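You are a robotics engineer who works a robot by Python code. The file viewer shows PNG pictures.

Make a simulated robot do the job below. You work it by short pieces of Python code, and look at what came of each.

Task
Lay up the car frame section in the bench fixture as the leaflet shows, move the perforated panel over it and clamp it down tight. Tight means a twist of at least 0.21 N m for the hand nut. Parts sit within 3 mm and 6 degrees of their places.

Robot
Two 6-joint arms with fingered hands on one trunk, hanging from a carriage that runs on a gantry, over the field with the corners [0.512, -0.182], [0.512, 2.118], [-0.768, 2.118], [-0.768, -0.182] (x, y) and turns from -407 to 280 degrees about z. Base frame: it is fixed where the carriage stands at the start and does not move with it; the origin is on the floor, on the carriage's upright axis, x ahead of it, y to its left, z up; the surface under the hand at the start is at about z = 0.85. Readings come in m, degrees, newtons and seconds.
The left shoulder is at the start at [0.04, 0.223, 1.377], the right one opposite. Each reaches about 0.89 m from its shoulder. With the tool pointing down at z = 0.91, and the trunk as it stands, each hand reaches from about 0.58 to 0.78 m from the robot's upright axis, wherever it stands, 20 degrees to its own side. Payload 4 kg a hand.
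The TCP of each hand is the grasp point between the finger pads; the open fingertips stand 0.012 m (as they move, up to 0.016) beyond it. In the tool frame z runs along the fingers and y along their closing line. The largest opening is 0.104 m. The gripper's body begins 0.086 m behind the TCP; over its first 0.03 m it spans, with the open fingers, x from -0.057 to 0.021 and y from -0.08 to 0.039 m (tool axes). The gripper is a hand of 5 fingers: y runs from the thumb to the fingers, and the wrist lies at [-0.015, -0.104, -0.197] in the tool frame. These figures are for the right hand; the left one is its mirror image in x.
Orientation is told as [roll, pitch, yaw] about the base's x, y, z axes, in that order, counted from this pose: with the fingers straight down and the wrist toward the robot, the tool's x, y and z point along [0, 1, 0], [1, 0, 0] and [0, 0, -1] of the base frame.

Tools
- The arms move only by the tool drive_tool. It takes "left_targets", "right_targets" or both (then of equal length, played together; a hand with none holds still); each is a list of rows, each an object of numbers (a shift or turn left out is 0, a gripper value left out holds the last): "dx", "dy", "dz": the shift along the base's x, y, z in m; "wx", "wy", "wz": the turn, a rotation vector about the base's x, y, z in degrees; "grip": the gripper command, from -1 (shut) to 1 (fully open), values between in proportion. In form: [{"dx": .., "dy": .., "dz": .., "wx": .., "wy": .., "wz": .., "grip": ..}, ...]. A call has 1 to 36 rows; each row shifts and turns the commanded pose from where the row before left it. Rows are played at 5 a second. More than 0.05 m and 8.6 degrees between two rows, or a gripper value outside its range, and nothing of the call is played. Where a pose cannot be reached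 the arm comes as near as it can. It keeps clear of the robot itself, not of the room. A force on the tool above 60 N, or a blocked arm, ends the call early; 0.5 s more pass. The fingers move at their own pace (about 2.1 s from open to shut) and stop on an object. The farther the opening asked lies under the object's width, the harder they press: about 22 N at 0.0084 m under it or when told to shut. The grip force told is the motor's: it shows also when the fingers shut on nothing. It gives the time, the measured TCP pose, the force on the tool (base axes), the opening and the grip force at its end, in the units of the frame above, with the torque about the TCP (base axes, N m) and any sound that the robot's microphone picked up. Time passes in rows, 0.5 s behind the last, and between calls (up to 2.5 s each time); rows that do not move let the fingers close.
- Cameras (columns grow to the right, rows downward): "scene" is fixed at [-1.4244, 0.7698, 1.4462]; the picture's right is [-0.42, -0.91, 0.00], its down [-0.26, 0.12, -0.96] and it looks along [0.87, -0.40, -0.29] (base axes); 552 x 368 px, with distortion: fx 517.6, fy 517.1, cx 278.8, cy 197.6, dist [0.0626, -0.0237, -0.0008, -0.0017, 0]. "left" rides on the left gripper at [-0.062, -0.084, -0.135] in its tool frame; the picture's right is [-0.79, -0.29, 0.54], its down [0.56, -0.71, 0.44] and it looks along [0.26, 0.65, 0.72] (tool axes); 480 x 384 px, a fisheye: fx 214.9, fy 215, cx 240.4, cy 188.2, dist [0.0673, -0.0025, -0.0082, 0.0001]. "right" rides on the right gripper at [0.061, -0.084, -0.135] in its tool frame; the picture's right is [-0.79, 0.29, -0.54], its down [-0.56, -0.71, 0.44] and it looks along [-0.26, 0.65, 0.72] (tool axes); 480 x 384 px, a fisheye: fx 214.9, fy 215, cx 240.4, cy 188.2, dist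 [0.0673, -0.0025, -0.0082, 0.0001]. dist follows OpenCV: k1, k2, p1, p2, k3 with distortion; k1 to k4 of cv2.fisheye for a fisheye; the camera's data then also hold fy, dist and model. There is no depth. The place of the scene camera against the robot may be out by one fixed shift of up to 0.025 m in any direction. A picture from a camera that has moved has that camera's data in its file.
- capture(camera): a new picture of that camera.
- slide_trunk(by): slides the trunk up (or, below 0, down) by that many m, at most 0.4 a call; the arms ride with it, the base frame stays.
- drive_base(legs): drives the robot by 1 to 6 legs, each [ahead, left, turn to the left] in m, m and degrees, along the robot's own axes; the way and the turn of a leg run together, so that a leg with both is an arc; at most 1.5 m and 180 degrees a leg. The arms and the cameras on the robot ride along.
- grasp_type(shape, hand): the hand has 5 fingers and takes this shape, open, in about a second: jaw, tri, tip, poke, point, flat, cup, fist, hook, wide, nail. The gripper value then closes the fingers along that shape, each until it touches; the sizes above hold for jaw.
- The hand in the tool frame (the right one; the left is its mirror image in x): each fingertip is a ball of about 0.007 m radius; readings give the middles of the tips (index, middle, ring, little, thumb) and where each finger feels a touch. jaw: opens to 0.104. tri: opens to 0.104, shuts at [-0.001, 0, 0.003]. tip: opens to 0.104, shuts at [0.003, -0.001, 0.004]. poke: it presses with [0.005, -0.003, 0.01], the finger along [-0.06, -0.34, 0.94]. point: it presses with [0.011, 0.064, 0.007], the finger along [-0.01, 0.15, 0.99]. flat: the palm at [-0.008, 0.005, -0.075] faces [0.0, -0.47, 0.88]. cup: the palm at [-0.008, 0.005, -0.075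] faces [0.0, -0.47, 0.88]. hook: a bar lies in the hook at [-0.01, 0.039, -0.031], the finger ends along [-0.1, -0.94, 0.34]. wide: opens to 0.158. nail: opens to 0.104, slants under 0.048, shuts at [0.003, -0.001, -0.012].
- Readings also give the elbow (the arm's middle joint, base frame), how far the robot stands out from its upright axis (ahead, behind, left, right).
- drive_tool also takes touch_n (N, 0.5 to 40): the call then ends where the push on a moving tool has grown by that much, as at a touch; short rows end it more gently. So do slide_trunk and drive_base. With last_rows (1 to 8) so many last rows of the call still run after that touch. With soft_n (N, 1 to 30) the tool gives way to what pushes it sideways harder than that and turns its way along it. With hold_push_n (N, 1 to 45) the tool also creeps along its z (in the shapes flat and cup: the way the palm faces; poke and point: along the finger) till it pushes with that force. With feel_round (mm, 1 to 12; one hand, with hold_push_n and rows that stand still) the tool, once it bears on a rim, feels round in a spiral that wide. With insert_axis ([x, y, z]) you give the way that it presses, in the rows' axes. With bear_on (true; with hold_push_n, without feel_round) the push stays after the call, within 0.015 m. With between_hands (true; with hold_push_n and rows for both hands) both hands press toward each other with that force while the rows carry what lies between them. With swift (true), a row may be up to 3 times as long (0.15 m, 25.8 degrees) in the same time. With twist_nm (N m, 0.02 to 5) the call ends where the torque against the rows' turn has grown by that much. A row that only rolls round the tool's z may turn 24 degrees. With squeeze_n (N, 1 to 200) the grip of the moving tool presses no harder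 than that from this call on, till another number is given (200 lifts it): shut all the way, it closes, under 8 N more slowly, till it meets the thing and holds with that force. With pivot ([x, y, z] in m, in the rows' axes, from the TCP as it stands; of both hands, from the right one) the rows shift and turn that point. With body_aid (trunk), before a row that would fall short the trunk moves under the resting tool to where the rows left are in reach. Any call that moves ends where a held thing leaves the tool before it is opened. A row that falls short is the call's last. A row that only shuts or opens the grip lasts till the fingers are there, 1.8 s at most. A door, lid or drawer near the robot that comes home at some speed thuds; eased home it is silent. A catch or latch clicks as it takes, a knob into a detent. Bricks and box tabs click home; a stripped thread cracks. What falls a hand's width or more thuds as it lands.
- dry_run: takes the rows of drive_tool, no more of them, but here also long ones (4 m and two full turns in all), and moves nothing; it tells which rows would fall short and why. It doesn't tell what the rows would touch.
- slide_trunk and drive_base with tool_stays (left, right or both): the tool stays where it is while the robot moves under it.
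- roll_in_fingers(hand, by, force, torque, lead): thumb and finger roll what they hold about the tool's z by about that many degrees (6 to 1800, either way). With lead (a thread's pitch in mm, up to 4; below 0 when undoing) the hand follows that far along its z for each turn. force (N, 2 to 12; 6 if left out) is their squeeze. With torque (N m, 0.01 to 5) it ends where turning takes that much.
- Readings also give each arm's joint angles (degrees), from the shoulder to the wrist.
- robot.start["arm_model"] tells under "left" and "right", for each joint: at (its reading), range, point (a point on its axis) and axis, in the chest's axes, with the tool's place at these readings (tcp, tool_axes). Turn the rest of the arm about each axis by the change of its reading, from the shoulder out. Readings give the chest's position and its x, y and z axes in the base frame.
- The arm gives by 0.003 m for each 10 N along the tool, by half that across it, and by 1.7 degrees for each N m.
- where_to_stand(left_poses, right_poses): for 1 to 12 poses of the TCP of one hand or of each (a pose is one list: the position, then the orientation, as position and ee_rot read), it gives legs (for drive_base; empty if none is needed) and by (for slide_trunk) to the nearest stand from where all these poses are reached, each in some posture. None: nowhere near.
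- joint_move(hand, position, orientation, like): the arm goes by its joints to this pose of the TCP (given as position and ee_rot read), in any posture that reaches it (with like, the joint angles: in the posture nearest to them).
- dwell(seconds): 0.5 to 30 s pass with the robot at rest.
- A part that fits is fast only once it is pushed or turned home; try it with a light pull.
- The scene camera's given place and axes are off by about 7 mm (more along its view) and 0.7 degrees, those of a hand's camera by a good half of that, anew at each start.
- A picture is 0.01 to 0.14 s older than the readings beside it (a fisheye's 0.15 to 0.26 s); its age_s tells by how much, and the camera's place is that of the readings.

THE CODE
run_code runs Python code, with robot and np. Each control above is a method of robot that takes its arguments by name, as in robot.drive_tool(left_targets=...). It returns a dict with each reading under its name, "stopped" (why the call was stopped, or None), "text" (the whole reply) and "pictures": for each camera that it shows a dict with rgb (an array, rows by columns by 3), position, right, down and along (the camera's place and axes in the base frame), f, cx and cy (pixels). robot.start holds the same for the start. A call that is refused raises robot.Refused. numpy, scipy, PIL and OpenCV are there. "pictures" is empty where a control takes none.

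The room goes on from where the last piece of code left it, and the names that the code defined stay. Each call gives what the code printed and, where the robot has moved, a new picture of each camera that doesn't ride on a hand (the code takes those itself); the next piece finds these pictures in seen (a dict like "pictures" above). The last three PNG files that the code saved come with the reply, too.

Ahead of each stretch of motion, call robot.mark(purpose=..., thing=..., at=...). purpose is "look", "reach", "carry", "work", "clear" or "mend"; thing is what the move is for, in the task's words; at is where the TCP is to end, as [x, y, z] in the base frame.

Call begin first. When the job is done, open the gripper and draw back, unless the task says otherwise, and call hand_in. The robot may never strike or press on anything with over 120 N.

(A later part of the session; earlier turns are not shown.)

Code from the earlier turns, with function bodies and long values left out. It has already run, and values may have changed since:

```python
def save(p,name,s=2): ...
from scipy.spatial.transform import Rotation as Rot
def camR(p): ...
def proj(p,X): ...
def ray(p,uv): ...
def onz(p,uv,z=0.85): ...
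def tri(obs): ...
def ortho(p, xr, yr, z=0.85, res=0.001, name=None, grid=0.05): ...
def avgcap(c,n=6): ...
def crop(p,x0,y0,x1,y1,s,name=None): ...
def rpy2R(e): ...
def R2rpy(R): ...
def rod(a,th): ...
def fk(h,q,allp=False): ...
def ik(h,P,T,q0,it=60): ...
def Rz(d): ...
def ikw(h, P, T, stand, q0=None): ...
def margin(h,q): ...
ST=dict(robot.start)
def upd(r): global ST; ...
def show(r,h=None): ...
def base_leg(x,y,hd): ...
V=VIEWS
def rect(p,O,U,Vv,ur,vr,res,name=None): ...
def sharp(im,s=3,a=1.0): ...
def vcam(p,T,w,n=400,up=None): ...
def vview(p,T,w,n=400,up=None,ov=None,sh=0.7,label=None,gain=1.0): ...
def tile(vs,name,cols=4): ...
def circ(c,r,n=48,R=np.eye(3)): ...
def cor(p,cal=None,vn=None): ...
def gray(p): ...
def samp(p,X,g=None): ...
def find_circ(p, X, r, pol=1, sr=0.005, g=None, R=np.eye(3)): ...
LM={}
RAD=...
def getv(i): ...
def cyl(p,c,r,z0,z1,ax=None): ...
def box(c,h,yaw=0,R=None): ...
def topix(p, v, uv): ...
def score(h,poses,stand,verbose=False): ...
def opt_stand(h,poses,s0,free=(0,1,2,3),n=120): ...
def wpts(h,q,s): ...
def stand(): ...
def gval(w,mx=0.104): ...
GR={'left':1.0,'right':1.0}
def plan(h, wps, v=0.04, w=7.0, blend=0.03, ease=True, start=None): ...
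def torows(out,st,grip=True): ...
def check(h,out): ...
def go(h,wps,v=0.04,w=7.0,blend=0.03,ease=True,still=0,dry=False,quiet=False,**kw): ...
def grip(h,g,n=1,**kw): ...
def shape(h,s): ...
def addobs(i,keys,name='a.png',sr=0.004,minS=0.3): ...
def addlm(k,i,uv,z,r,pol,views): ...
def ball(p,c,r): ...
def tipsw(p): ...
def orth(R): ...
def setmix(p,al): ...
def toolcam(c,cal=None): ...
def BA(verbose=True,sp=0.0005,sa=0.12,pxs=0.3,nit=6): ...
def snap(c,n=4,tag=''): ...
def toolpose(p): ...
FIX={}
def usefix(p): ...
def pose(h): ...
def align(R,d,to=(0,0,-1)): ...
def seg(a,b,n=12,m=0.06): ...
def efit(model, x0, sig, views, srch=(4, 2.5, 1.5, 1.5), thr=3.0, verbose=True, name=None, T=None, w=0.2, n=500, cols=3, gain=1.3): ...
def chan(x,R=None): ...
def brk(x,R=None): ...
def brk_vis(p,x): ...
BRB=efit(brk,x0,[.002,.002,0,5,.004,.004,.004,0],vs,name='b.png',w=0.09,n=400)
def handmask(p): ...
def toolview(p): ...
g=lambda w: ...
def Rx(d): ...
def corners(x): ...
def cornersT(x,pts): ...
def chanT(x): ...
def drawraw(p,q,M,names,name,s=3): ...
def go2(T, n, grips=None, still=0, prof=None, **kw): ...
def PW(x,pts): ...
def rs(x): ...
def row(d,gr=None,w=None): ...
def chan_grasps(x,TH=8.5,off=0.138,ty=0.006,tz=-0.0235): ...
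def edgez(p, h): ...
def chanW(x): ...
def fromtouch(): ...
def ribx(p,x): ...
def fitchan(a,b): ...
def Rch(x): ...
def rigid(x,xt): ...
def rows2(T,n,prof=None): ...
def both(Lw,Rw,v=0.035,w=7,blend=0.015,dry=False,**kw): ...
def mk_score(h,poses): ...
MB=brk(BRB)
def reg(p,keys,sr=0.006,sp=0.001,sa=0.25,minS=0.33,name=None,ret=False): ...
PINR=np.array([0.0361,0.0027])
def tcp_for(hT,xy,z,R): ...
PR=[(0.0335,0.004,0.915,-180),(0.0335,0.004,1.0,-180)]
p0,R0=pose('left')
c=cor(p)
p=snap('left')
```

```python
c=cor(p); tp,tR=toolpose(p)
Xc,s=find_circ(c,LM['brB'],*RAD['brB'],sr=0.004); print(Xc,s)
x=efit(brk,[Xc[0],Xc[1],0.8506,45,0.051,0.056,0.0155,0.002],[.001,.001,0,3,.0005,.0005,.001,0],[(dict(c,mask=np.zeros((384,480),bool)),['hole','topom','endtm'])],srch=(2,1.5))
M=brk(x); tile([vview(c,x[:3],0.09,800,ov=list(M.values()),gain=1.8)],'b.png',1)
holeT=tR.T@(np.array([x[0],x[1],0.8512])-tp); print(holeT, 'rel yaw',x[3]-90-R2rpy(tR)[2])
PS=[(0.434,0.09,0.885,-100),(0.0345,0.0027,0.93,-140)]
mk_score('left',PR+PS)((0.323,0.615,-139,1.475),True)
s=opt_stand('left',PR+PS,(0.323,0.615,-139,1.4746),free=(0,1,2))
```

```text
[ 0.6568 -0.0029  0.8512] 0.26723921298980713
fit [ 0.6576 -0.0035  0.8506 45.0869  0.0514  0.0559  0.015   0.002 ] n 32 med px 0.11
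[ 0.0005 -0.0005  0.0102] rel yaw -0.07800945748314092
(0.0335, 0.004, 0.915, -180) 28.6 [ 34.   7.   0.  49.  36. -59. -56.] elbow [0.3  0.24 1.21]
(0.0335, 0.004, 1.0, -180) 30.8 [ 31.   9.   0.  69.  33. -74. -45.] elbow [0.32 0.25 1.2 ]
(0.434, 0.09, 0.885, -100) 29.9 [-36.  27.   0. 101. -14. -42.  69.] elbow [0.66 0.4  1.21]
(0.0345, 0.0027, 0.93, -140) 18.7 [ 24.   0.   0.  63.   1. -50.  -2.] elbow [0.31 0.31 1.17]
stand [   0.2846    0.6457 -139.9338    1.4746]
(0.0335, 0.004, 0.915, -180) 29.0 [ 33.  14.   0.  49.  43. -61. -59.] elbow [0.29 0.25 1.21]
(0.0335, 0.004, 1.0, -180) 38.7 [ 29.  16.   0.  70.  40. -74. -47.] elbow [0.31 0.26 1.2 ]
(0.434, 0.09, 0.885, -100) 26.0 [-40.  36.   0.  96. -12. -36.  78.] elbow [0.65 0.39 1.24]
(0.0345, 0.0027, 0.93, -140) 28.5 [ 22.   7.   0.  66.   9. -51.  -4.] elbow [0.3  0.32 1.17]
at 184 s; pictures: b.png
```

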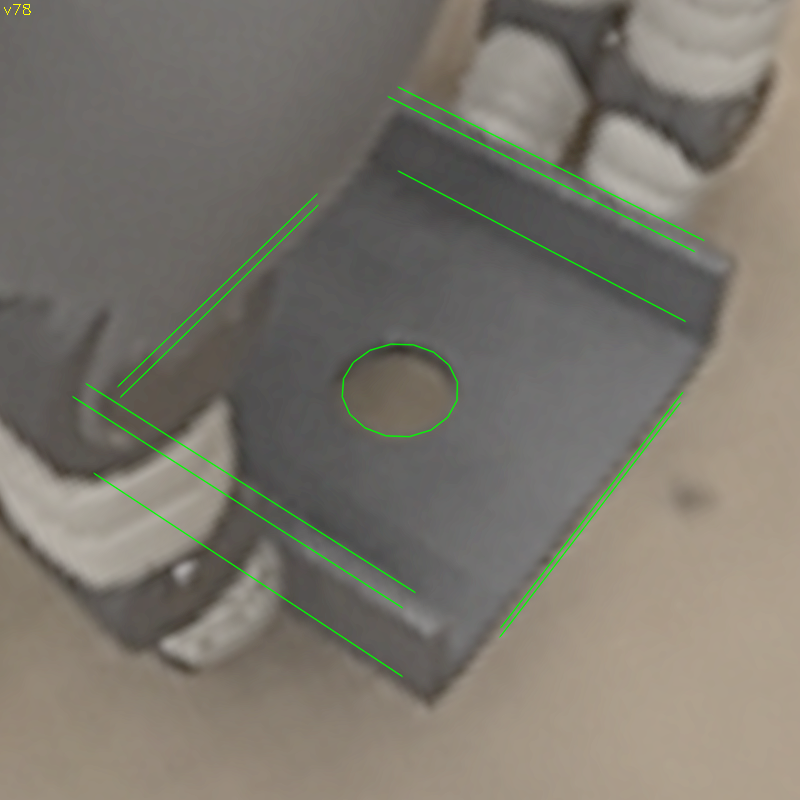

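```python
Rt=rpy2R([0,0,-179.9]); T=tcp_for(holeT,PINR,0.981,Rt); print(T)
robot.mark(purpose="carry", thing="second U-bracket", at=[float(T[0]),float(T[1]),0.917])
FIX.pop('left',None)
r=go('left',[((0.657,-0.005,0.92),None,None),((0.53,-0.05,1.01),-100,None),((0.378,-0.098,1.025),-156,None)],v=0.04,w=8,blend=0.03)
r=upd(robot.drive_base(legs=[base_leg(0.287,0.645,-140)])); show(r,'left')
r=go('left',[(T,Rt,None)],v=0.025,w=6,still=1)
p=snap('left'); print(p['id']); save(p,'a.png')
```

```text
[0.0356 0.0032 0.9912]
check: rows 17 margin 38 err 0.0000 maxx 0.67 elbow z 1.16 wrist 63 [ 27.  18.   0.  77.  41. -77. -42.]
stopped: None; time_s: 187.4; robot x, y, heading: [0.3507, 0.5873, -117.5]; chest position: [0.3519, 0.5868, 1.4746]; left_position: [0.3758, -0.0964, 1.025]; left_ee_rot: [0.2, 0.2, -155.8]; left_force: [0.5, 0.3, -0.8]; left_wrist_torque: [0.0, -0.02, 0.0]; left_finger_gap: 0.0503; left_grip_force: 14.8; left_joint angles: [26.8, 17.6, 0.0, 77.9, 40.4, -77.2, -41.5]
  + left_touch [[-0.0076, 0.0268, 0.0037], [0.0094, 0.0271, 0.0034], None, None, [-0.0013, -0.0304, 0.0037]]
  + left joints allow a turn about the tool's z of [50.0, -160.0]
stopped: None; time_s: 189.2; robot x, y, heading: [0.2898, 0.6462, -140.1]; chest position: [0.2886, 0.6447, 1.4738]; left_position: [0.0471, 0.0045, 1.0253]; left_ee_rot: [0.2, 0.3, -178.5]; left_force: [0.6, -0.3, -1.5]; left_wrist_torque: [-0.03, 0.0, -0.04]; left_finger_gap: 0.0502; left_grip_force: 14.7; left_joint angles: [26.8, 17.6, 0.0, 78.0, 40.4, -77.3, -41.5]
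  + left_touch [[-0.0084, 0.0269, 0.0047], [0.0098, 0.027, 0.0039], None, None, [0.0002, -0.0302, 0.0029]]
check: rows 3 margin 39 err 0.0000 maxx 0.40 elbow z 1.20 wrist 73 [ 29.  16.   0.  69.  40. -73. -47.]
stopped: None; time_s: 190.3; robot x, y, heading: [0.2896, 0.6464, -140.2]; chest position: [0.2885, 0.6448, 1.4738]; left_position: [0.0367, 0.0048, 0.9924]; left_ee_rot: [0.1, 0.2, -179.9]; left_force: [0.2, 0.2, -0.9]; left_wrist_torque: [-0.02, -0.01, 0.0]; left_finger_gap: 0.0502; left_grip_force: 15.6; left_joint angles: [29.0, 15.5, 0.0, 69.2, 40.0, -72.8, -47.1]
  + left_touch [[-0.0083, 0.0274, 0.0038], [0.0099, 0.0268, 0.0043], None, None, [-0.0001, -0.0296, 0.0027]]
  + left joints allow a turn about the tool's z of [40.0, -150.0]
79
at 190 s; pictures: scene, a.png
```

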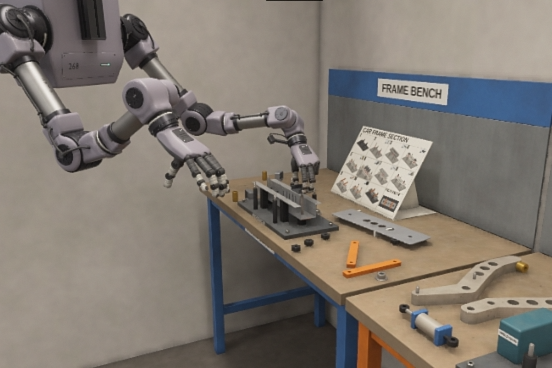

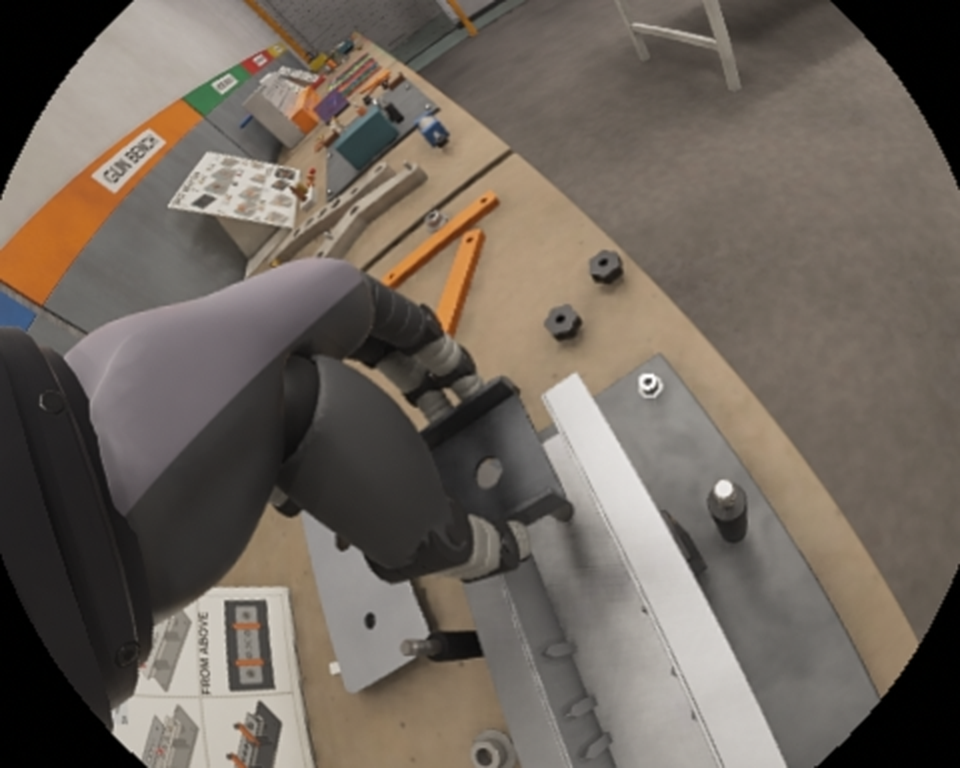

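```python
reg(p,['scrNR','stNR','nut3','nut2','panL','colA','barA2','barB2','sp9'],name='b.png'); usefix(p)
c=cor(p); tp,tR=pose('left')
H=tp+tR@holeT
Xc,s=find_circ(c,H,*RAD['brA'],sr=0.004); print(H,Xc,s)
yawb=R2rpy(tR)[2]+90-0.1
M=brk([H[0],H[1],H[2]-0.0006,yawb,0.051,0.056,0.0155,0.002])
pinov=[(k,(255,0,0)) for k in cyl(c,PINR,0.0055,0.901,0.96)+[circ([*PINR,0.971],0.0025)]]
tile([vview(c,H,0.09,700,ov=list(M.values())+pinov,gain=1.8),vview(c,H,0.04,700,ov=[circ(H,0.0065),(circ([*PINR,0.971],0.0025),(255,0,0))],gain=1.8)],'a.png',2)
```

```text
reg 79 [-0.17 -0.34  0.51 -0.01  0.01  0.01] {'scrNR': 0.2, 'stNR': 0.0, 'nut3': 0.1, 'nut2': 0.1, 'panL': 0.2, 'barA2': 0.1, 'barB2': 0.1, 'sp9': 0.1}
true pose [0.0356 0.0038 0.9923] [   0.1711    0.1739 -179.8092] read [0.0367, 0.0048, 0.9924] [0.1, 0.2, -179.9]
[0.036  0.0033 0.9821] [0.0367 0.003  0.9821] 0.5769246220588684
at 190 s; pictures: b.png, a.png
```

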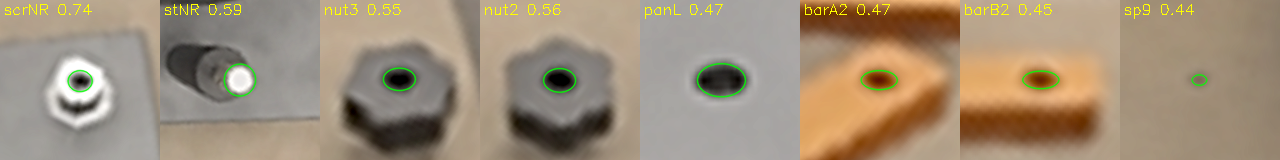

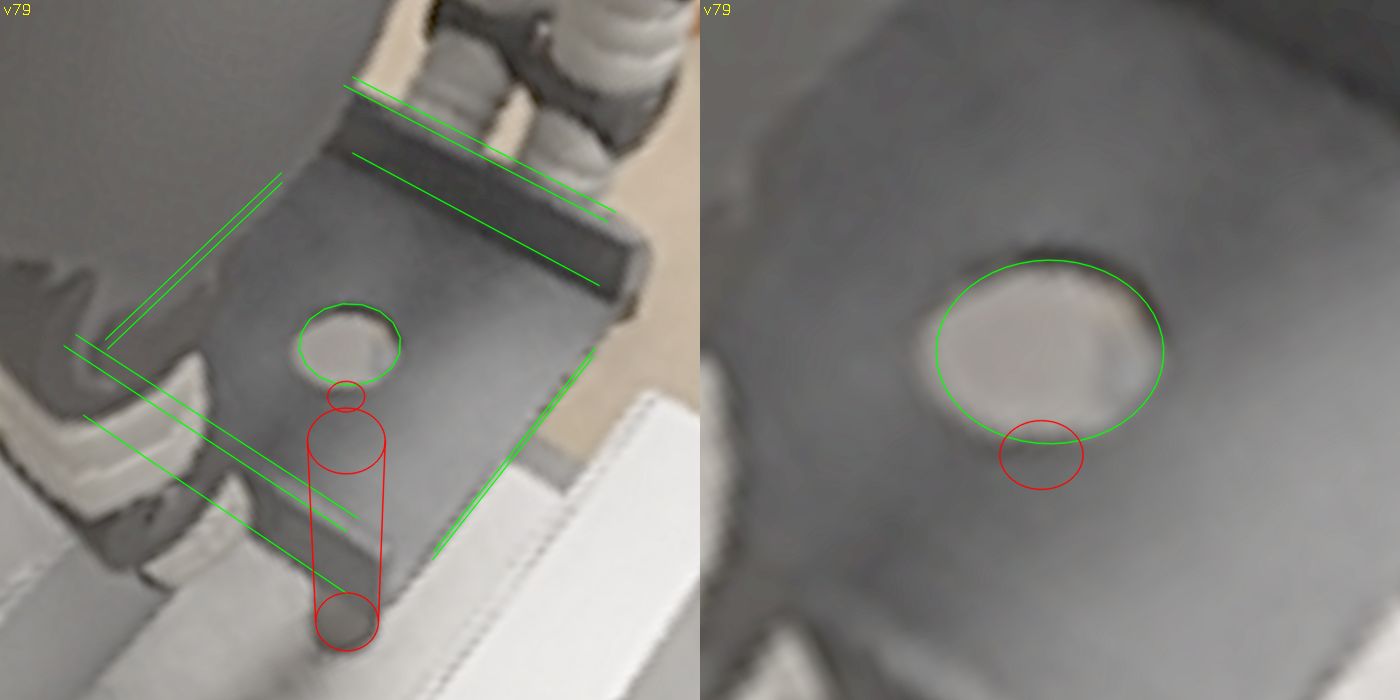

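```python
holeT=tR.T@(Xc-tp); print(holeT)
T1=tcp_for(holeT,PINR,0.973,Rt); T2=tcp_for(holeT,PINR,0.9072,Rt); print(T2)
r=go('left',[(T1,Rt,None),(T2,Rt,None)],v=0.005,w=6,blend=0.002,touch_n=6)
p=snap('left'); print(p['id']); save(p,'a.png')
```

```text
[ 0.0007 -0.0011  0.0102]
[0.0349 0.0034 0.9174]
check: rows 17 margin 37 err 0.0000 maxx 0.40 elbow z 1.20 wrist 61 [ 33.  14.   0.  50.  42. -61. -58.]
stopped: None; time_s: 194.8; robot x, y, heading: [0.2896, 0.6464, -140.2]; chest position: [0.2885, 0.645, 1.4738]; left_position: [0.0363, 0.0024, 0.9156]; left_ee_rot: [-0.2, -0.3, -179.8]; left_force: [0.3, 1.5, -0.5]; left_wrist_torque: [0.03, 0.05, 0.0]; left_finger_gap: 0.0499; left_grip_force: 14.9; left_joint angles: [33.0, 13.9, 0.0, 49.7, 43.1, -60.9, -58.4]
  + left_touch [[-0.0086, 0.0267, 0.0035], [0.0094, 0.0272, 0.0038], None, None, [0.0003, -0.0301, 0.0025]]
  + left joints allow a turn about the tool's z of [10.0, -130.0]
80
at 195 s; pictures: scene, a.png
```

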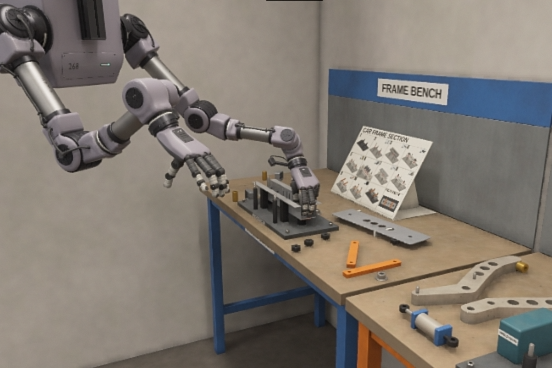

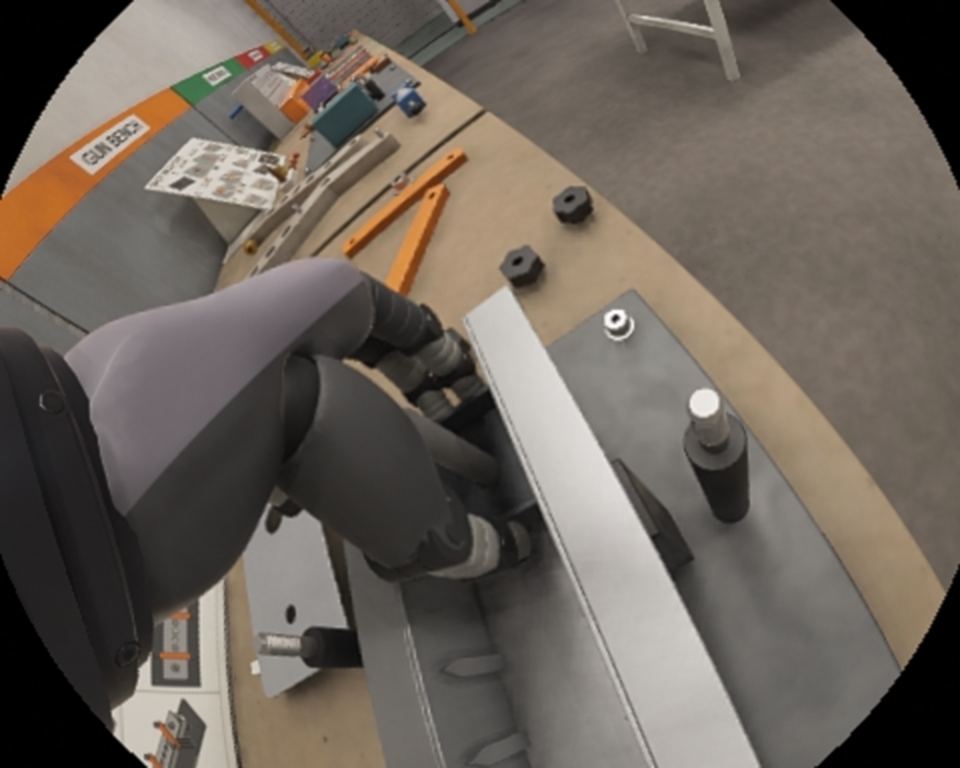

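```python
mk_score('left',[(0.434,0.09,0.882,y) for y in (-100,-115,-130,-150)]+[(0.434,0.09,0.93,y) for y in (-115,-130,-150)]+[(0.036,0.003,0.935,-170)])(stand(),True)
```

```text
(0.434, 0.09, 0.882, -100) 26.2 [-40.  36.   0.  96. -13. -36.  78.] elbow [0.65 0.39 1.24]
(0.434, 0.09, 0.882, -115) 14.5 [-42.  40.   0.  94.  -7. -24.  66.] elbow [0.66 0.38 1.26]
(0.434, 0.09, 0.882, -130) 6.0 [-43.  43.   0.  94.   9. -16.  42.] elbow [0.67 0.36 1.27]
(0.434, 0.09, 0.882, -150) 3.7 [-44.  52.   0.  96.  56. -14. -11.] elbow [0.67 0.32 1.3 ]
(0.434, 0.09, 0.93, -115) 13.7 [-52.  51.   0. 103. -13. -27.  84.] elbow [0.69 0.34 1.32]
(0.434, 0.09, 0.93, -130) 3.3 [-54.  56.   0.  98. -17. -13.  81.] elbow [0.69 0.32 1.34]
(0.434, 0.09, 0.93, -150) -6.4 [-55.  61.   0.  99.  19.  -4.  35.] elbow [0.68 0.29 1.35]
(0.036, 0.003, 0.935, -170) 36.1 [ 28.  13.   0.  61.  36. -60. -43.] elbow [0.31 0.27 1.19]
at 195 s; pictures: none, as the robot has not moved
```

```python
robot.mark(purpose="clear", thing="second U-bracket", at=[0.036,0.003,1.0])
FIX.pop('left',None)
r=upd(robot.drive_tool(left_targets=[dict(grip=gval(0.064))])); GR['left']=gval(0.064); show(r,'left')
p0,R0=pose('left')
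robot.mark(purpose="reach", thing="first sleeve", at=[0.434,0.09,0.882])
W=[((p0[0],p0[1],1.005),None,None),((0.16,0.01,1.015),-150,gval(0.05)),((0.39,0.06,0.99),-100,gval(0.044)),((0.434,0.088,0.925),-95,gval(0.044))]
out=go('left',W,v=0.04,w=8,blend=0.015,dry=True)
print(robot.dry_run(left_targets=torows(out,pose('left')))['text'])
```

```text
stopped: None; time_s: 196.3; robot x, y, heading: [0.2896, 0.6464, -140.2]; chest position: [0.2885, 0.6447, 1.4738]; left_position: [0.0363, 0.0021, 0.9158]; left_ee_rot: [-0.1, -0.3, -179.8]; left_force: [0.9, 0.2, 1.1]; left_wrist_torque: [0.01, 0.01, -0.04]; left_finger_gap: 0.0646; left_grip_force: 0.0; left_joint angles: [32.8, 13.9, 0.0, 49.9, 43.1, -60.9, -58.4]
  + left_mean force [0.04, 0.43, -0.18]
  + left_touch [None, None, [0.0291, 0.0239, -0.0271], None, None]
  + right_mean force [-0.05, 0.1, -0.02]
  + left joints allow a turn about the tool's z of [10.0, -130.0]
check: rows 16 margin 20 err 0.0000 maxx 0.67 elbow z 1.17 wrist 45 [-45.  43.   0. 105. -11. -45.  87.]
every row is in reach
left fingertips at the last pose, as now bent (base frame): [[0.421, 0.05, 0.922], [0.44, 0.049, 0.922], [0.46, 0.094, 0.982], [0.476, 0.094, 0.989], [0.437, 0.128, 0.923]]
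at 196 s; pictures: scene
```

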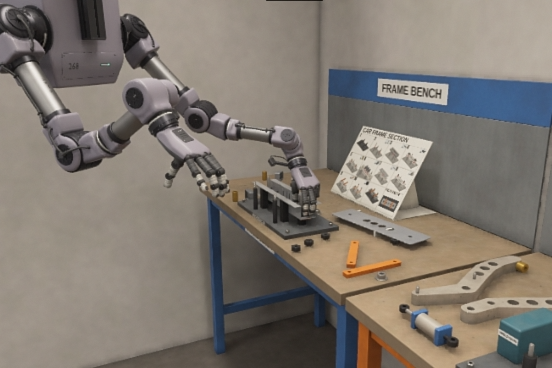

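```python
r=go('left',W,v=0.04,w=8,blend=0.015,still=1)
p=snap('left'); print(p['id']); save(p,'a.png')
reg(p,['scrNL','scrFL','stNL','slvB','sp5','sp1','sp2','sp3','sp4'],name='b.png'); usefix(p)
```

```text
check: rows 16 margin 20 err 0.0000 maxx 0.67 elbow z 1.17 wrist 45 [-45.  43.   0. 105. -11. -45.  87.]
stopped: None; time_s: 200.1; robot x, y, heading: [0.2896, 0.6464, -140.2]; chest position: [0.2885, 0.6448, 1.4738]; left_position: [0.4348, 0.0875, 0.9264]; left_ee_rot: [-0.1, 0.1, -95.0]; left_force: [-0.2, 0.4, -0.1]; left_wrist_torque: [-0.02, 0.0, -0.02]; left_finger_gap: 0.0442; left_grip_force: 0.0; left_joint angles: [-45.2, 42.9, 0.0, 105.5, -10.9, -45.2, 87.8]
  + left joints allow a turn about the tool's z of [40.0, -100.0]
81
reg 81 [ 0.25 -0.13  0.27 -0.04  0.08 -0.1 ] {'scrNL': 0.2, 'scrFL': 0.1, 'slvB': 0.3, 'sp5': 0.3, 'sp2': 0.2, 'sp3': 0.2, 'sp4': 0.1}
true pose [0.435  0.0875 0.9264] [ -0.1117   0.0082 -95.0942] read [0.4348, 0.0875, 0.9264] [-0.1, 0.1, -95.0]
at 200 s; pictures: scene, a.png, b.png
```

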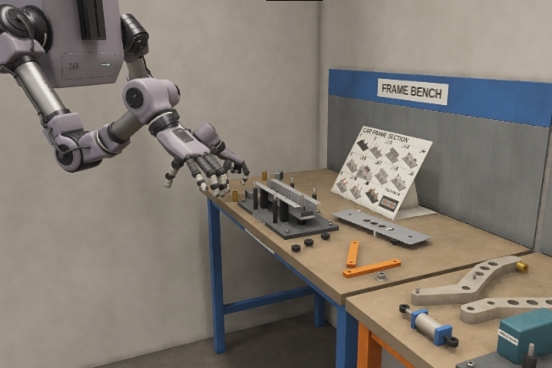

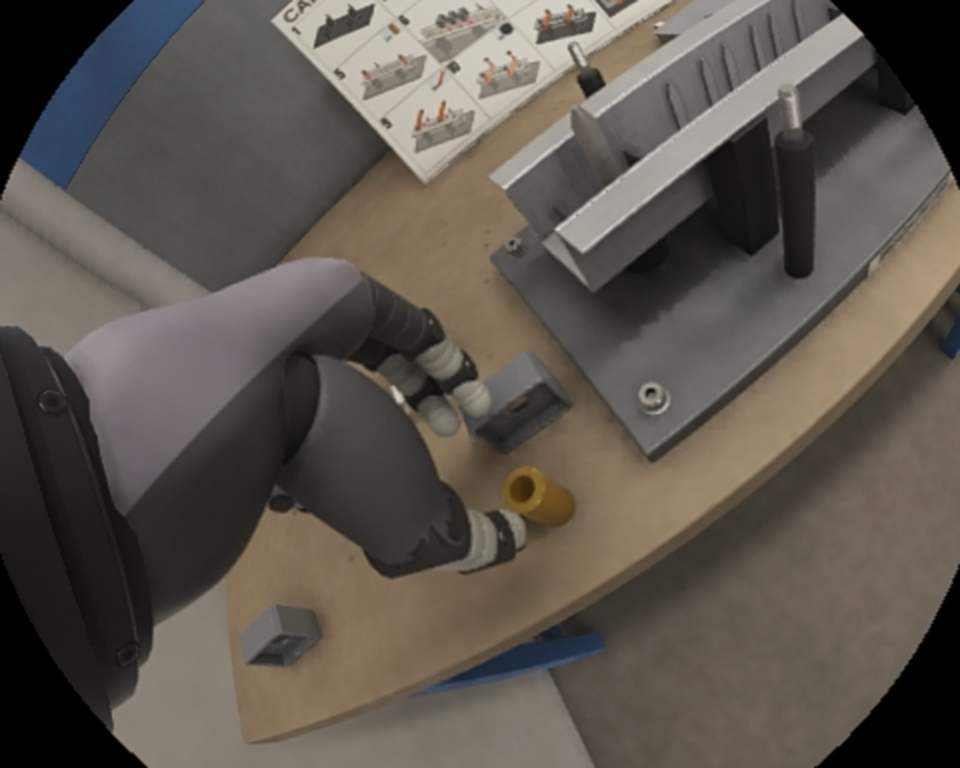

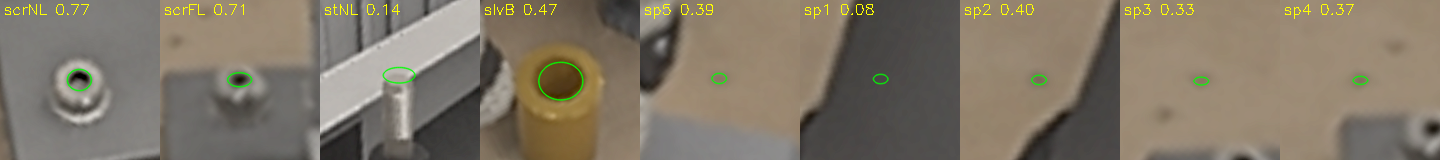

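```python
Rg=rpy2R([0,0,-95]); T=tcp_for([0.001,-0.0005,0],LM['slvB'][:2],0.882,Rg); print(T,LM['slvB'])
r=go('left',[(T,Rg,gval(0.04))],v=0.025)
r=grip('left',-1,n=2,squeeze_n=12)
p=snap('left'); print(p['id']); save(p,'a.png')
reg(p,['scrNL','scrFL','sp5','sp1','sp2','sp3','sp4']); usefix(p)
c=cor(p); tp,tR=pose('left')
Xc,s=find_circ(c,LM['slvB'],*RAD['slvB'],sr=0.004); print(Xc,s,RAD['slvB'],tR.T@(Xc-tp))
tile([vview(c,LM['slvB']-[0,0,0.015],0.07,700,ov=cyl(c,Xc,0.011,0.8505,0.8903)+[circ(Xc,0.0056)],gain=1.6)],'b.png',1)
```

```text
[0.433  0.0896 0.882 ] [0.434  0.09   0.8903]
check: rows 3 margin 23 err 0.0000 maxx 0.66 elbow z 1.23 wrist 40 [-38.  34.   0.  96. -13. -40.  81.]
stopped: None; time_s: 201.2; robot x, y, heading: [0.2897, 0.6464, -140.2]; chest position: [0.2884, 0.6438, 1.4733]; left_position: [0.4327, 0.0869, 0.8893]; left_ee_rot: [0.1, -1.6, -95.2]; left_force: [3.2, 2.4, 21.4]; left_wrist_torque: [-0.93, -0.14, 0.13]; left_finger_gap: 0.0399; left_grip_force: 0.1; left_joint angles: [-38.8, 34.1, 0.0, 97.0, -16.0, -40.5, 82.3]
  + left_touch [None, [0.0102, 0.0409, -0.0003], None, None, None]
  + left joints allow a turn about the tool's z of [40.0, -130.0]
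stopped: None; time_s: 203.1; robot x, y, heading: [0.2896, 0.6464, -140.2]; chest position: [0.2895, 0.645, 1.4735]; left_position: [0.4335, 0.0882, 0.8815]; left_ee_rot: [0.0, 0.0, -94.9]; left_force: [-0.1, 0.2, -0.5]; left_wrist_torque: [0.01, -0.02, -0.03]; left_finger_gap: 0.0137; left_grip_force: 9.4; left_joint angles: [-38.2, 33.9, 0.0, 96.1, -13.5, -40.1, 80.4]
  + left_mean force [0.8, 0.82, 5.9]
  + left_touch [[-0.0034, 0.0082, 0.0043], [0.0093, 0.0092, 0.0028], None, None, [0.0019, -0.0104, 0.0037]]
  + right_mean force [-0.06, 0.13, -0.1]
  + left joints allow a turn about the tool's z of [40.0, -130.0]
tips [[-0.0062, 0.0114, 0.0043], [0.0098, 0.0139, 0.0029], [0.026, -0.0065, -0.059], [0.0416, -0.0104, -0.0647], [0.0017, -0.0164, 0.003]]
82
reg 82 [-0.33  0.5  -0.06 -0.04 -0.01 -0.13] {'scrNL': 0.1, 'scrFL': 0.1, 'sp5': 0.6, 'sp2': 0.1, 'sp4': 0.4}
true pose [0.433  0.0894 0.8805] [  0.0188  -0.0293 -95.0275] read [0.4335, 0.0882, 0.8815] [0.0, 0.0, -94.9]
[0.4342 0.0887 0.8903] 0.4213748276233673 (0.0055, 1) [ 0.0013  0.0006 -0.0098]
at 203 s; pictures: scene, a.png, b.png
```

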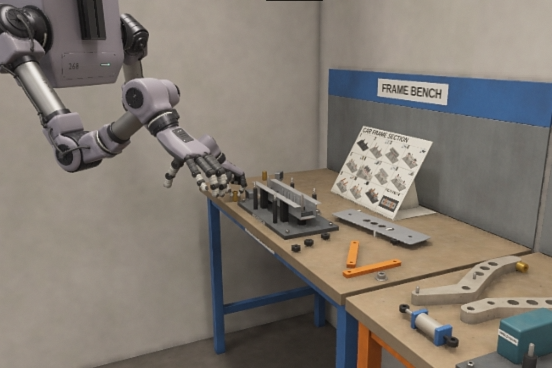

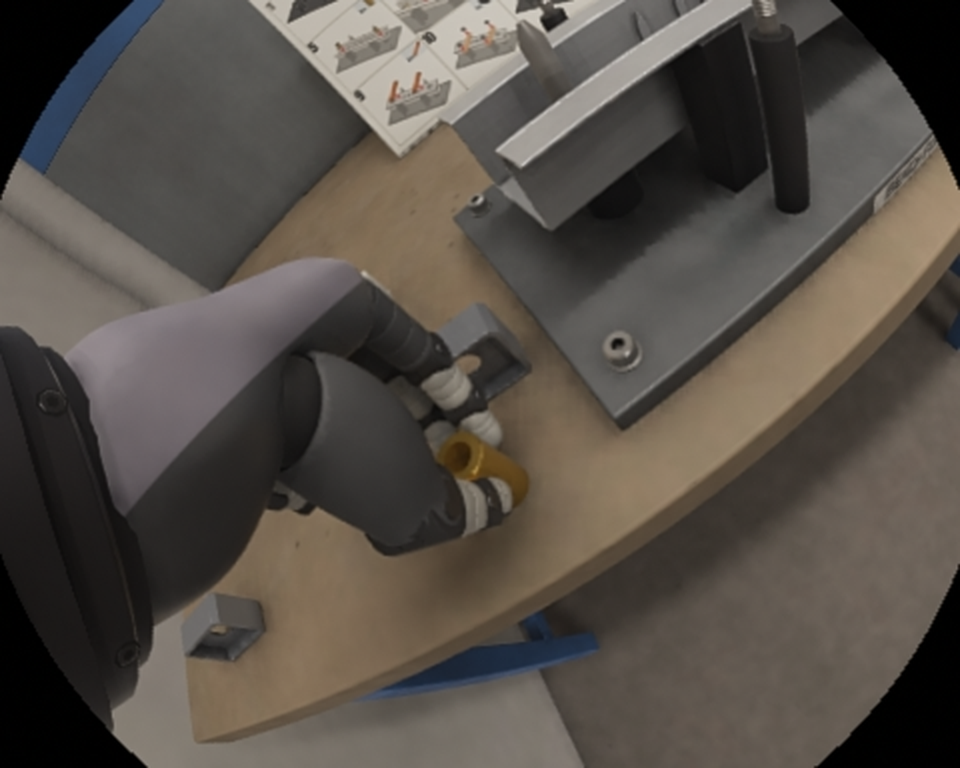

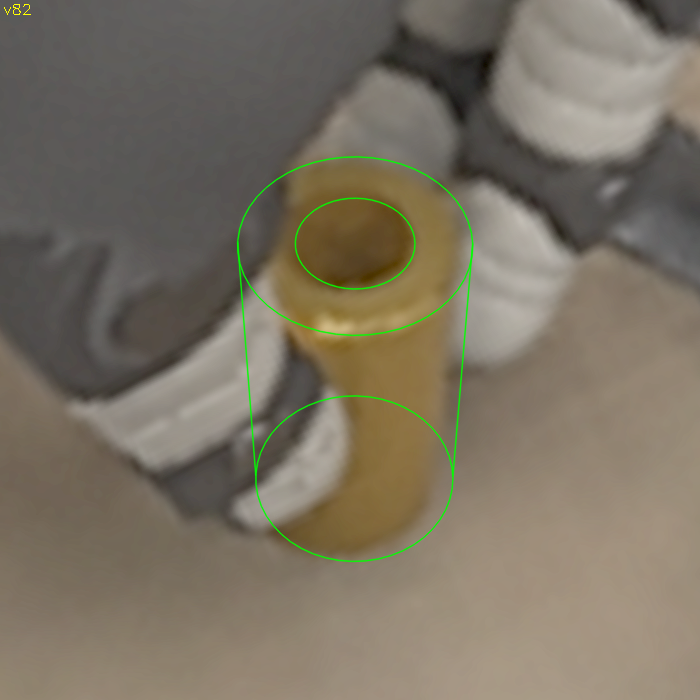

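```python
def slv(x,cam):
    # x: top centre xyz, tilt wx, wy (deg), R, r, L
    top=np.array(x[:3]); R=Rot.from_rotvec(np.radians([x[3],x[4],0])).as_matrix(); ax=R[:,2]; bot=top-ax*x[7]
    d=top-cam; d-=ax*(d@ax); D=np.linalg.norm(d); d/=D; n=np.cross(ax,d); k=x[5]/D
    nl=n*np.sqrt(1-k*k)-d*k; nr=-n*np.sqrt(1-k*k)-d*k
    arc=lambda c,r,a0,a1,m:np.array([c+r*(np.cos(t)*(-d)+np.sin(t)*n) for t in np.radians(np.linspace(a0,a1,m))])
    return {'bore':arc(top,x[6],0,345,24),'L':seg(top+nl*x[5],bot+nl*x[5],14,0.1),'R':seg(top+nr*x[5],bot+nr*x[5],14,0.1),'bot':arc(bot,x[5],-60,60,11),'botR':arc(bot,x[5],-65,10,8),'topf':arc(top-ax*0.0008,x[5],110,250,12)}
c81=cor(V[81]); c82=cor(V[82])
xs=efit(lambda x:slv(x,c81['position']),[0.434,0.09,0.8903,0,0,0.0092,0.0054,0.040],[.001,.001,0,0,0,.001,.001,.001],[(c81,['bore','L','R','bot','topf'])],srch=(2,1.5),name='a.png',w=0.06,n=600)
x2=efit(lambda x:slv(x,c82['position']),[0.4342,0.0887,0.8903,0,0,*xs[5:]],[.001,.001,0,3,3,0,0,0],[(c82,['bore','R','botR','topf'])],srch=(2,1.5),name='b.png',w=0.06,n=600)
tile([vview(c,(0.41,0.03,0.87),0.09,500,ov=box((0.41,0.03,0.87),(0.025,0.0105,0.02)),gain=1.5) for c in (cor(V[75]),c81,c82)],'c.png',3)
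```

```text
fit [0.4344 0.0899 0.8903 0.     0.     0.0109 0.0063 0.0396] n 74 med px 0.06
fit [ 0.4352  0.0886  0.8903  0.947  -1.1426  0.0109  0.0063  0.0396] n 57 med px 0.08
at 203 s; pictures: a.png, b.png, c.png
```

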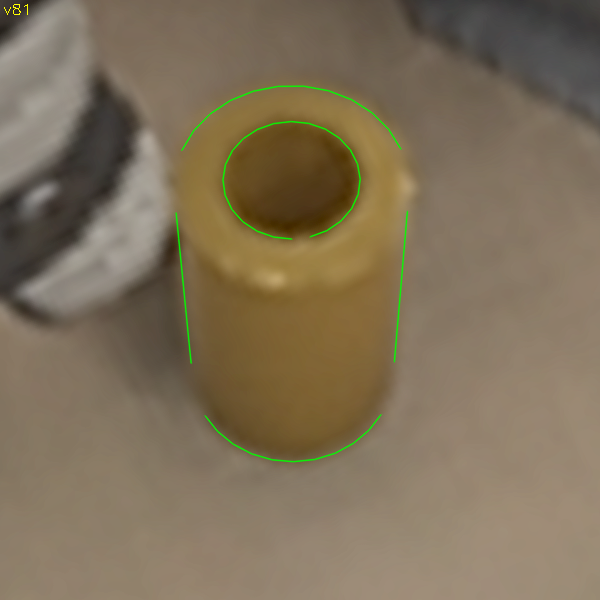

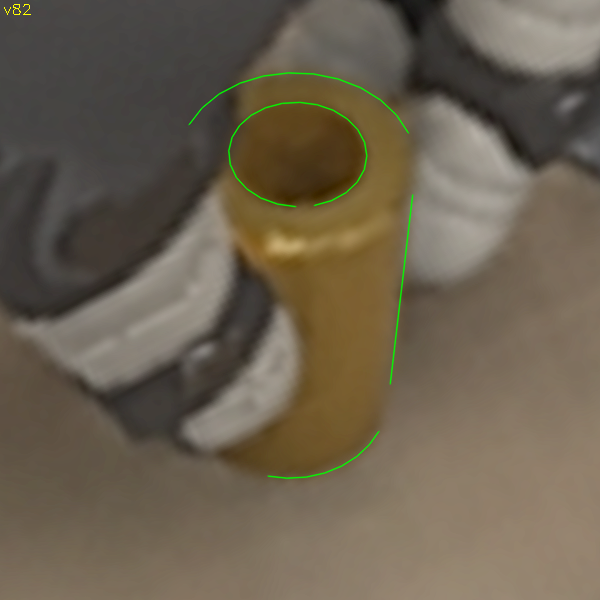

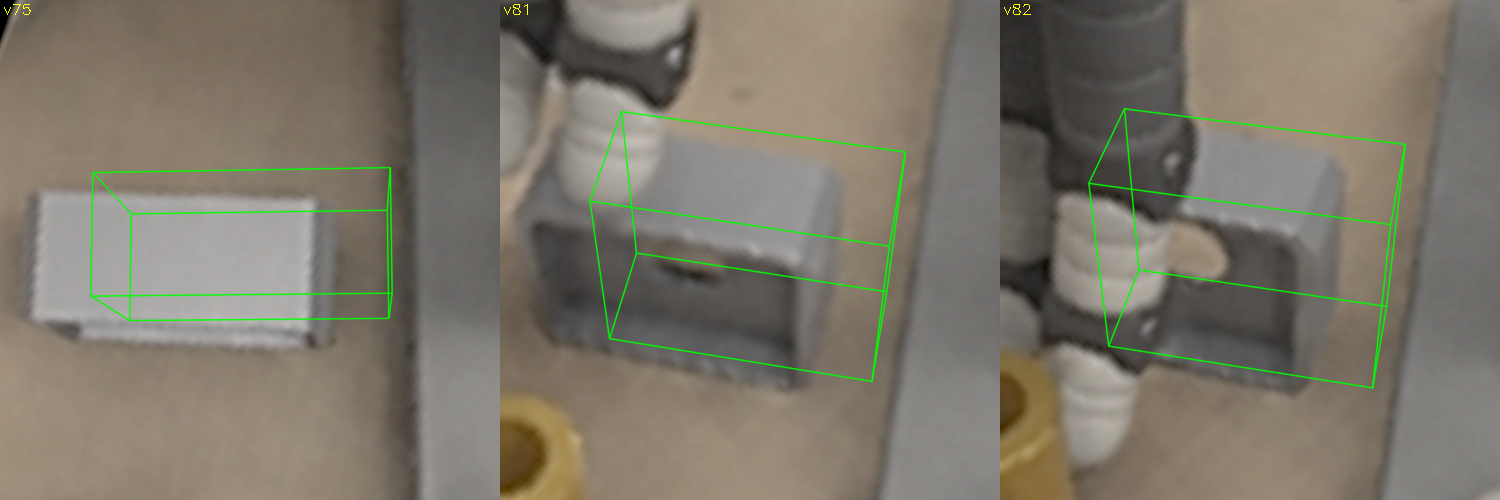

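```python
def slv_tool(x,tp,tR):
    R=Rot.from_rotvec(np.radians([x[3],x[4],0])).as_matrix(); top=np.array(x[:3]); bot=top-R[:,2]*x[7]
    return tR.T@(top-tp),tR.T@(bot-tp)
sT,sB=slv_tool(x2,tp,tR); print(sT,sB)
Rt=rpy2R([0,0,-172]); T=tcp_for(sB,PINR,0.98,Rt); print(T)
robot.mark(purpose="carry", thing="first sleeve", at=[float(T[0]),float(T[1]),0.933])
W=[((0.433,0.092,0.93),None,None),((0.37,0.06,1.02),-105,None),((0.12,0.01,1.03),-160,None),(T,Rt,None)]
out=go('left',W,v=0.04,w=8,blend=0.03,dry=True); d=robot.dry_run(left_targets=torows(out,pose('left'),False))['text']; print(d[:200])
assert 'fall short' not in d
r=go('left',W,v=0.04,w=8,blend=0.03,still=1)
p=snap('left'); print(p['id']); save(p,'a.png')
reg(p,['scrNR','stNR','nut3','nut2','panL','colA','barA2','barB2','sp9']); usefix(p)
```

```text
[ 0.0022  0.0006 -0.0098] [ 0.0029 -0.0002  0.0298]
[0.0355 0.0056 1.0098]
check: rows 15 margin 16 err 0.0000 maxx 0.68 elbow z 1.17 wrist 43 [ 26.  15.   0.  76.  35. -73. -36.]
every row is in reach
left fingertips at the last pose, as now bent (base frame): [[0.021, 0.011, 1.007], [0.022, -0.005, 1.008], [0.045, -0.018, 1.07], [0.05, -0.034, 1.076], [0.05, 0.008, 1.008]]
check: rows 15 margin 16 err 0.0000 maxx 0.68 elbow z 1.17 wrist 43 [ 26.  15.   0.  76.  35. -73. -36.]
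stopped: None; time_s: 206.7; robot x, y, heading: [0.2896, 0.6464, -140.2]; chest position: [0.2895, 0.645, 1.4735]; left_position: [0.0338, 0.0071, 1.0109]; left_ee_rot: [0.0, -0.1, -172.0]; left_force: [-0.1, -0.3, -0.2]; left_wrist_torque: [0.01, 0.01, -0.02]; left_finger_gap: 0.0117; left_grip_force: 12.3; left_joint angles: [26.3, 14.7, 0.0, 76.5, 35.0, -72.8, -36.2]
  + left_touch [[-0.0042, 0.0065, 0.004], [0.0092, 0.0096, 0.0043], None, None, [0.0011, -0.0106, 0.0034]]
  + left joints allow a turn about the tool's z of [50.0, -150.0]
83
reg 83 [ 0.51  0.28 -0.1   0.01 -0.01  0.07] {'scrNR': 0.3, 'stNR': 0.1, 'nut3': 0.2, 'nut2': 0.0, 'panL': 0.2, 'colA': 0.1, 'barA2': 0.2, 'barB2': 0.1, 'sp9': 0.1}
true pose [0.0335 0.0077 1.0111] [   0.0493   -0.0572 -172.0002] read [0.0338, 0.0071, 1.0109] [0.0, -0.1, -172.0]
at 207 s; pictures: scene, a.png
```

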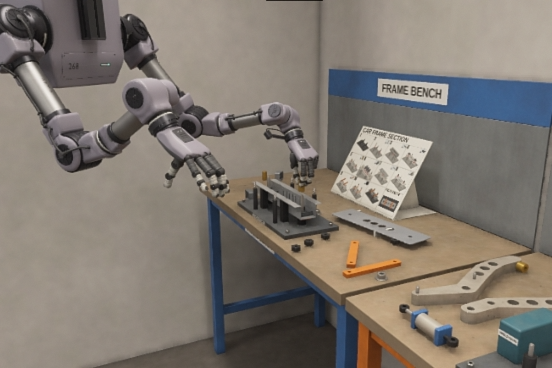

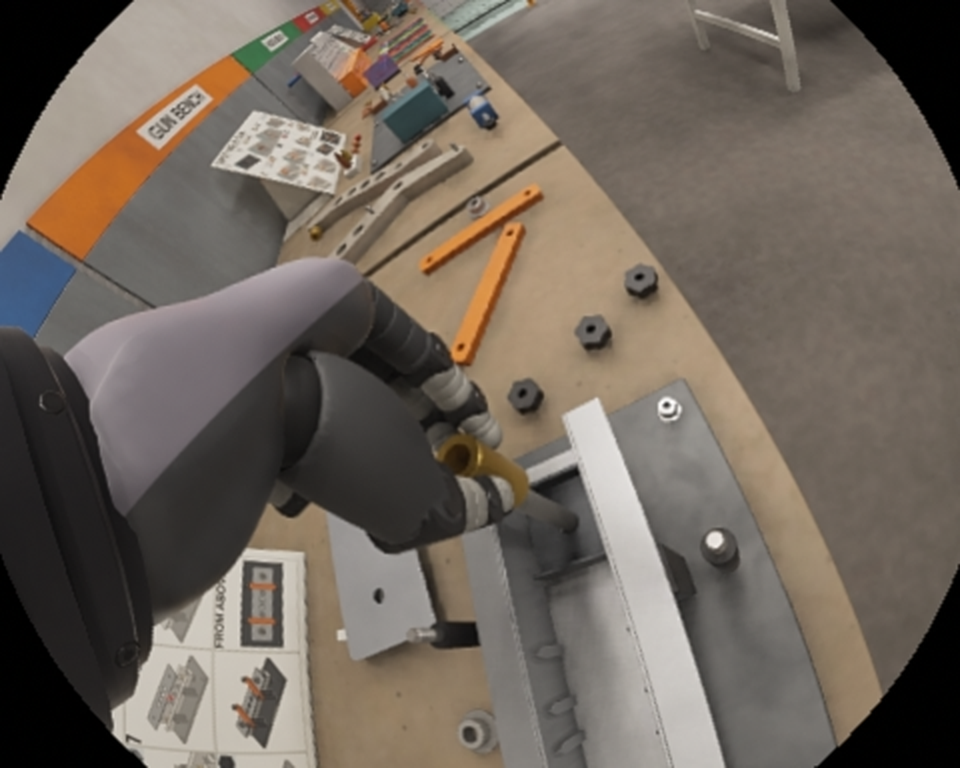

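```python
c=cor(p); tp,tR=pose('left')
def slv_world(sT,sB,tp,tR):
    top=tp+tR@sT; ax=tR@(sT-sB); ax/=np.linalg.norm(ax); return [*top,np.degrees(-ax[1]),np.degrees(ax[0]),*xs[5:]]
x0=slv_world(sT,sB,tp,tR); print(np.round(x0,4))
x3=efit(lambda x:slv(x,c['position']),x0,[.001,.001,0.0003,3,3,0,0,0],[(c,['bore','R','botR','topf'])],srch=(2,1.5))
sT,sB=slv_tool(x3,tp,tR); print(sT,sB,'bottom',tp+tR@sB)
M=slv(x3,c['position']); pinov=[(k,(255,0,0)) for k in cyl(c,PINR,0.0055,0.901,0.96)+[circ([*PINR,0.971],0.0025)]]
Mb=brk([*PINR,0.8992,90,0.051,0.056,0.0155,0.002])
tile([vview(c,tp+tR@sB,0.08,700,ov=list(M.values())+pinov,gain=1.6),vview(c,(*PINR,0.905),0.11,700,ov=list(Mb.values()),gain=2)],'a.png',2)
```

```text
[ 0.0333  0.0054  1.0209 -0.9337 -1.1567  0.0109  0.0063  0.0396]
fit [ 0.034   0.0049  1.0211 -0.4835 -0.8886  0.0109  0.0063  0.0396] n 53 med px 0.10
[ 0.0029 -0.0001 -0.0099] [ 0.0032 -0.0007  0.0297] bottom [0.0347 0.0045 0.9814]
at 207 s; pictures: a.png
```

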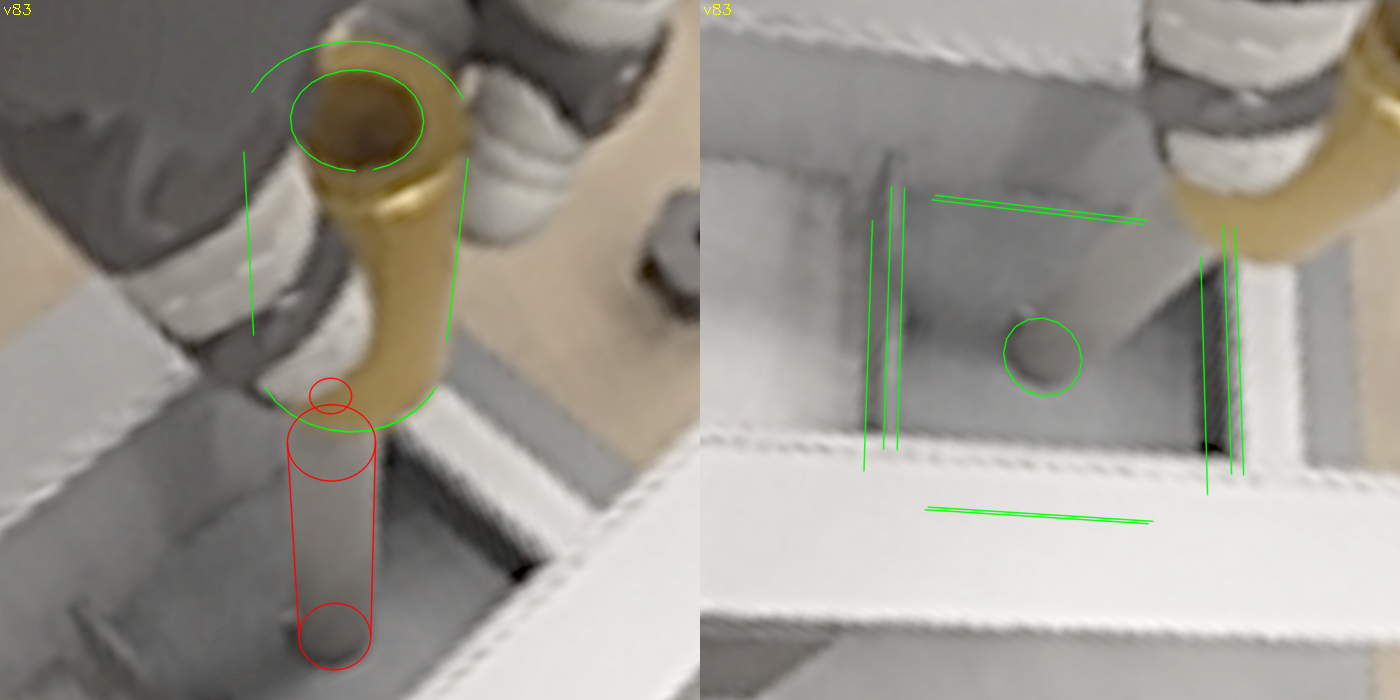

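```python
Rt=align(tR,sB-sT); print(R2rpy(Rt))
T1=tcp_for(sB,PINR+[-0.0001,0.0002],0.974,Rt); T2=tcp_for(sB,PINR+[-0.0001,0.0002],0.904,Rt); print(T1,T2)
r=go('left',[(T1,Rt,None),(T2,Rt,None)],v=0.005,w=6,blend=0.002,touch_n=5)
p=snap('left'); print(p['id']); save(p,'a.png')
```

```text
[  -0.5532   -0.8698 -171.9953]
[0.0353 0.0058 1.0037] [0.0353 0.0058 0.9337]
check: rows 17 margin 36 err 0.0000 maxx 0.40 elbow z 1.19 wrist 61 [ 28.  13.   0.  61.  38. -61. -45.]
stopped: None; time_s: 210.3; robot x, y, heading: [0.2896, 0.6464, -140.2]; chest position: [0.2895, 0.6451, 1.4735]; left_position: [0.035, 0.0039, 0.9335]; left_ee_rot: [-0.4, -0.9, -172.1]; left_force: [1.0, 1.8, 1.5]; left_wrist_torque: [0.02, -0.01, 0.02]; left_finger_gap: 0.0124; left_grip_force: 11.7; left_joint angles: [28.0, 13.5, 0.0, 60.2, 38.3, -60.7, -45.6]
  + left_touch [[-0.0042, 0.0075, 0.0045], [0.0087, 0.0076, 0.0028], None, None, [0.0017, -0.0111, 0.0027]]
  + left joints allow a turn about the tool's z of [30.0, -120.0]
84
at 210 s; pictures: scene, a.png
```

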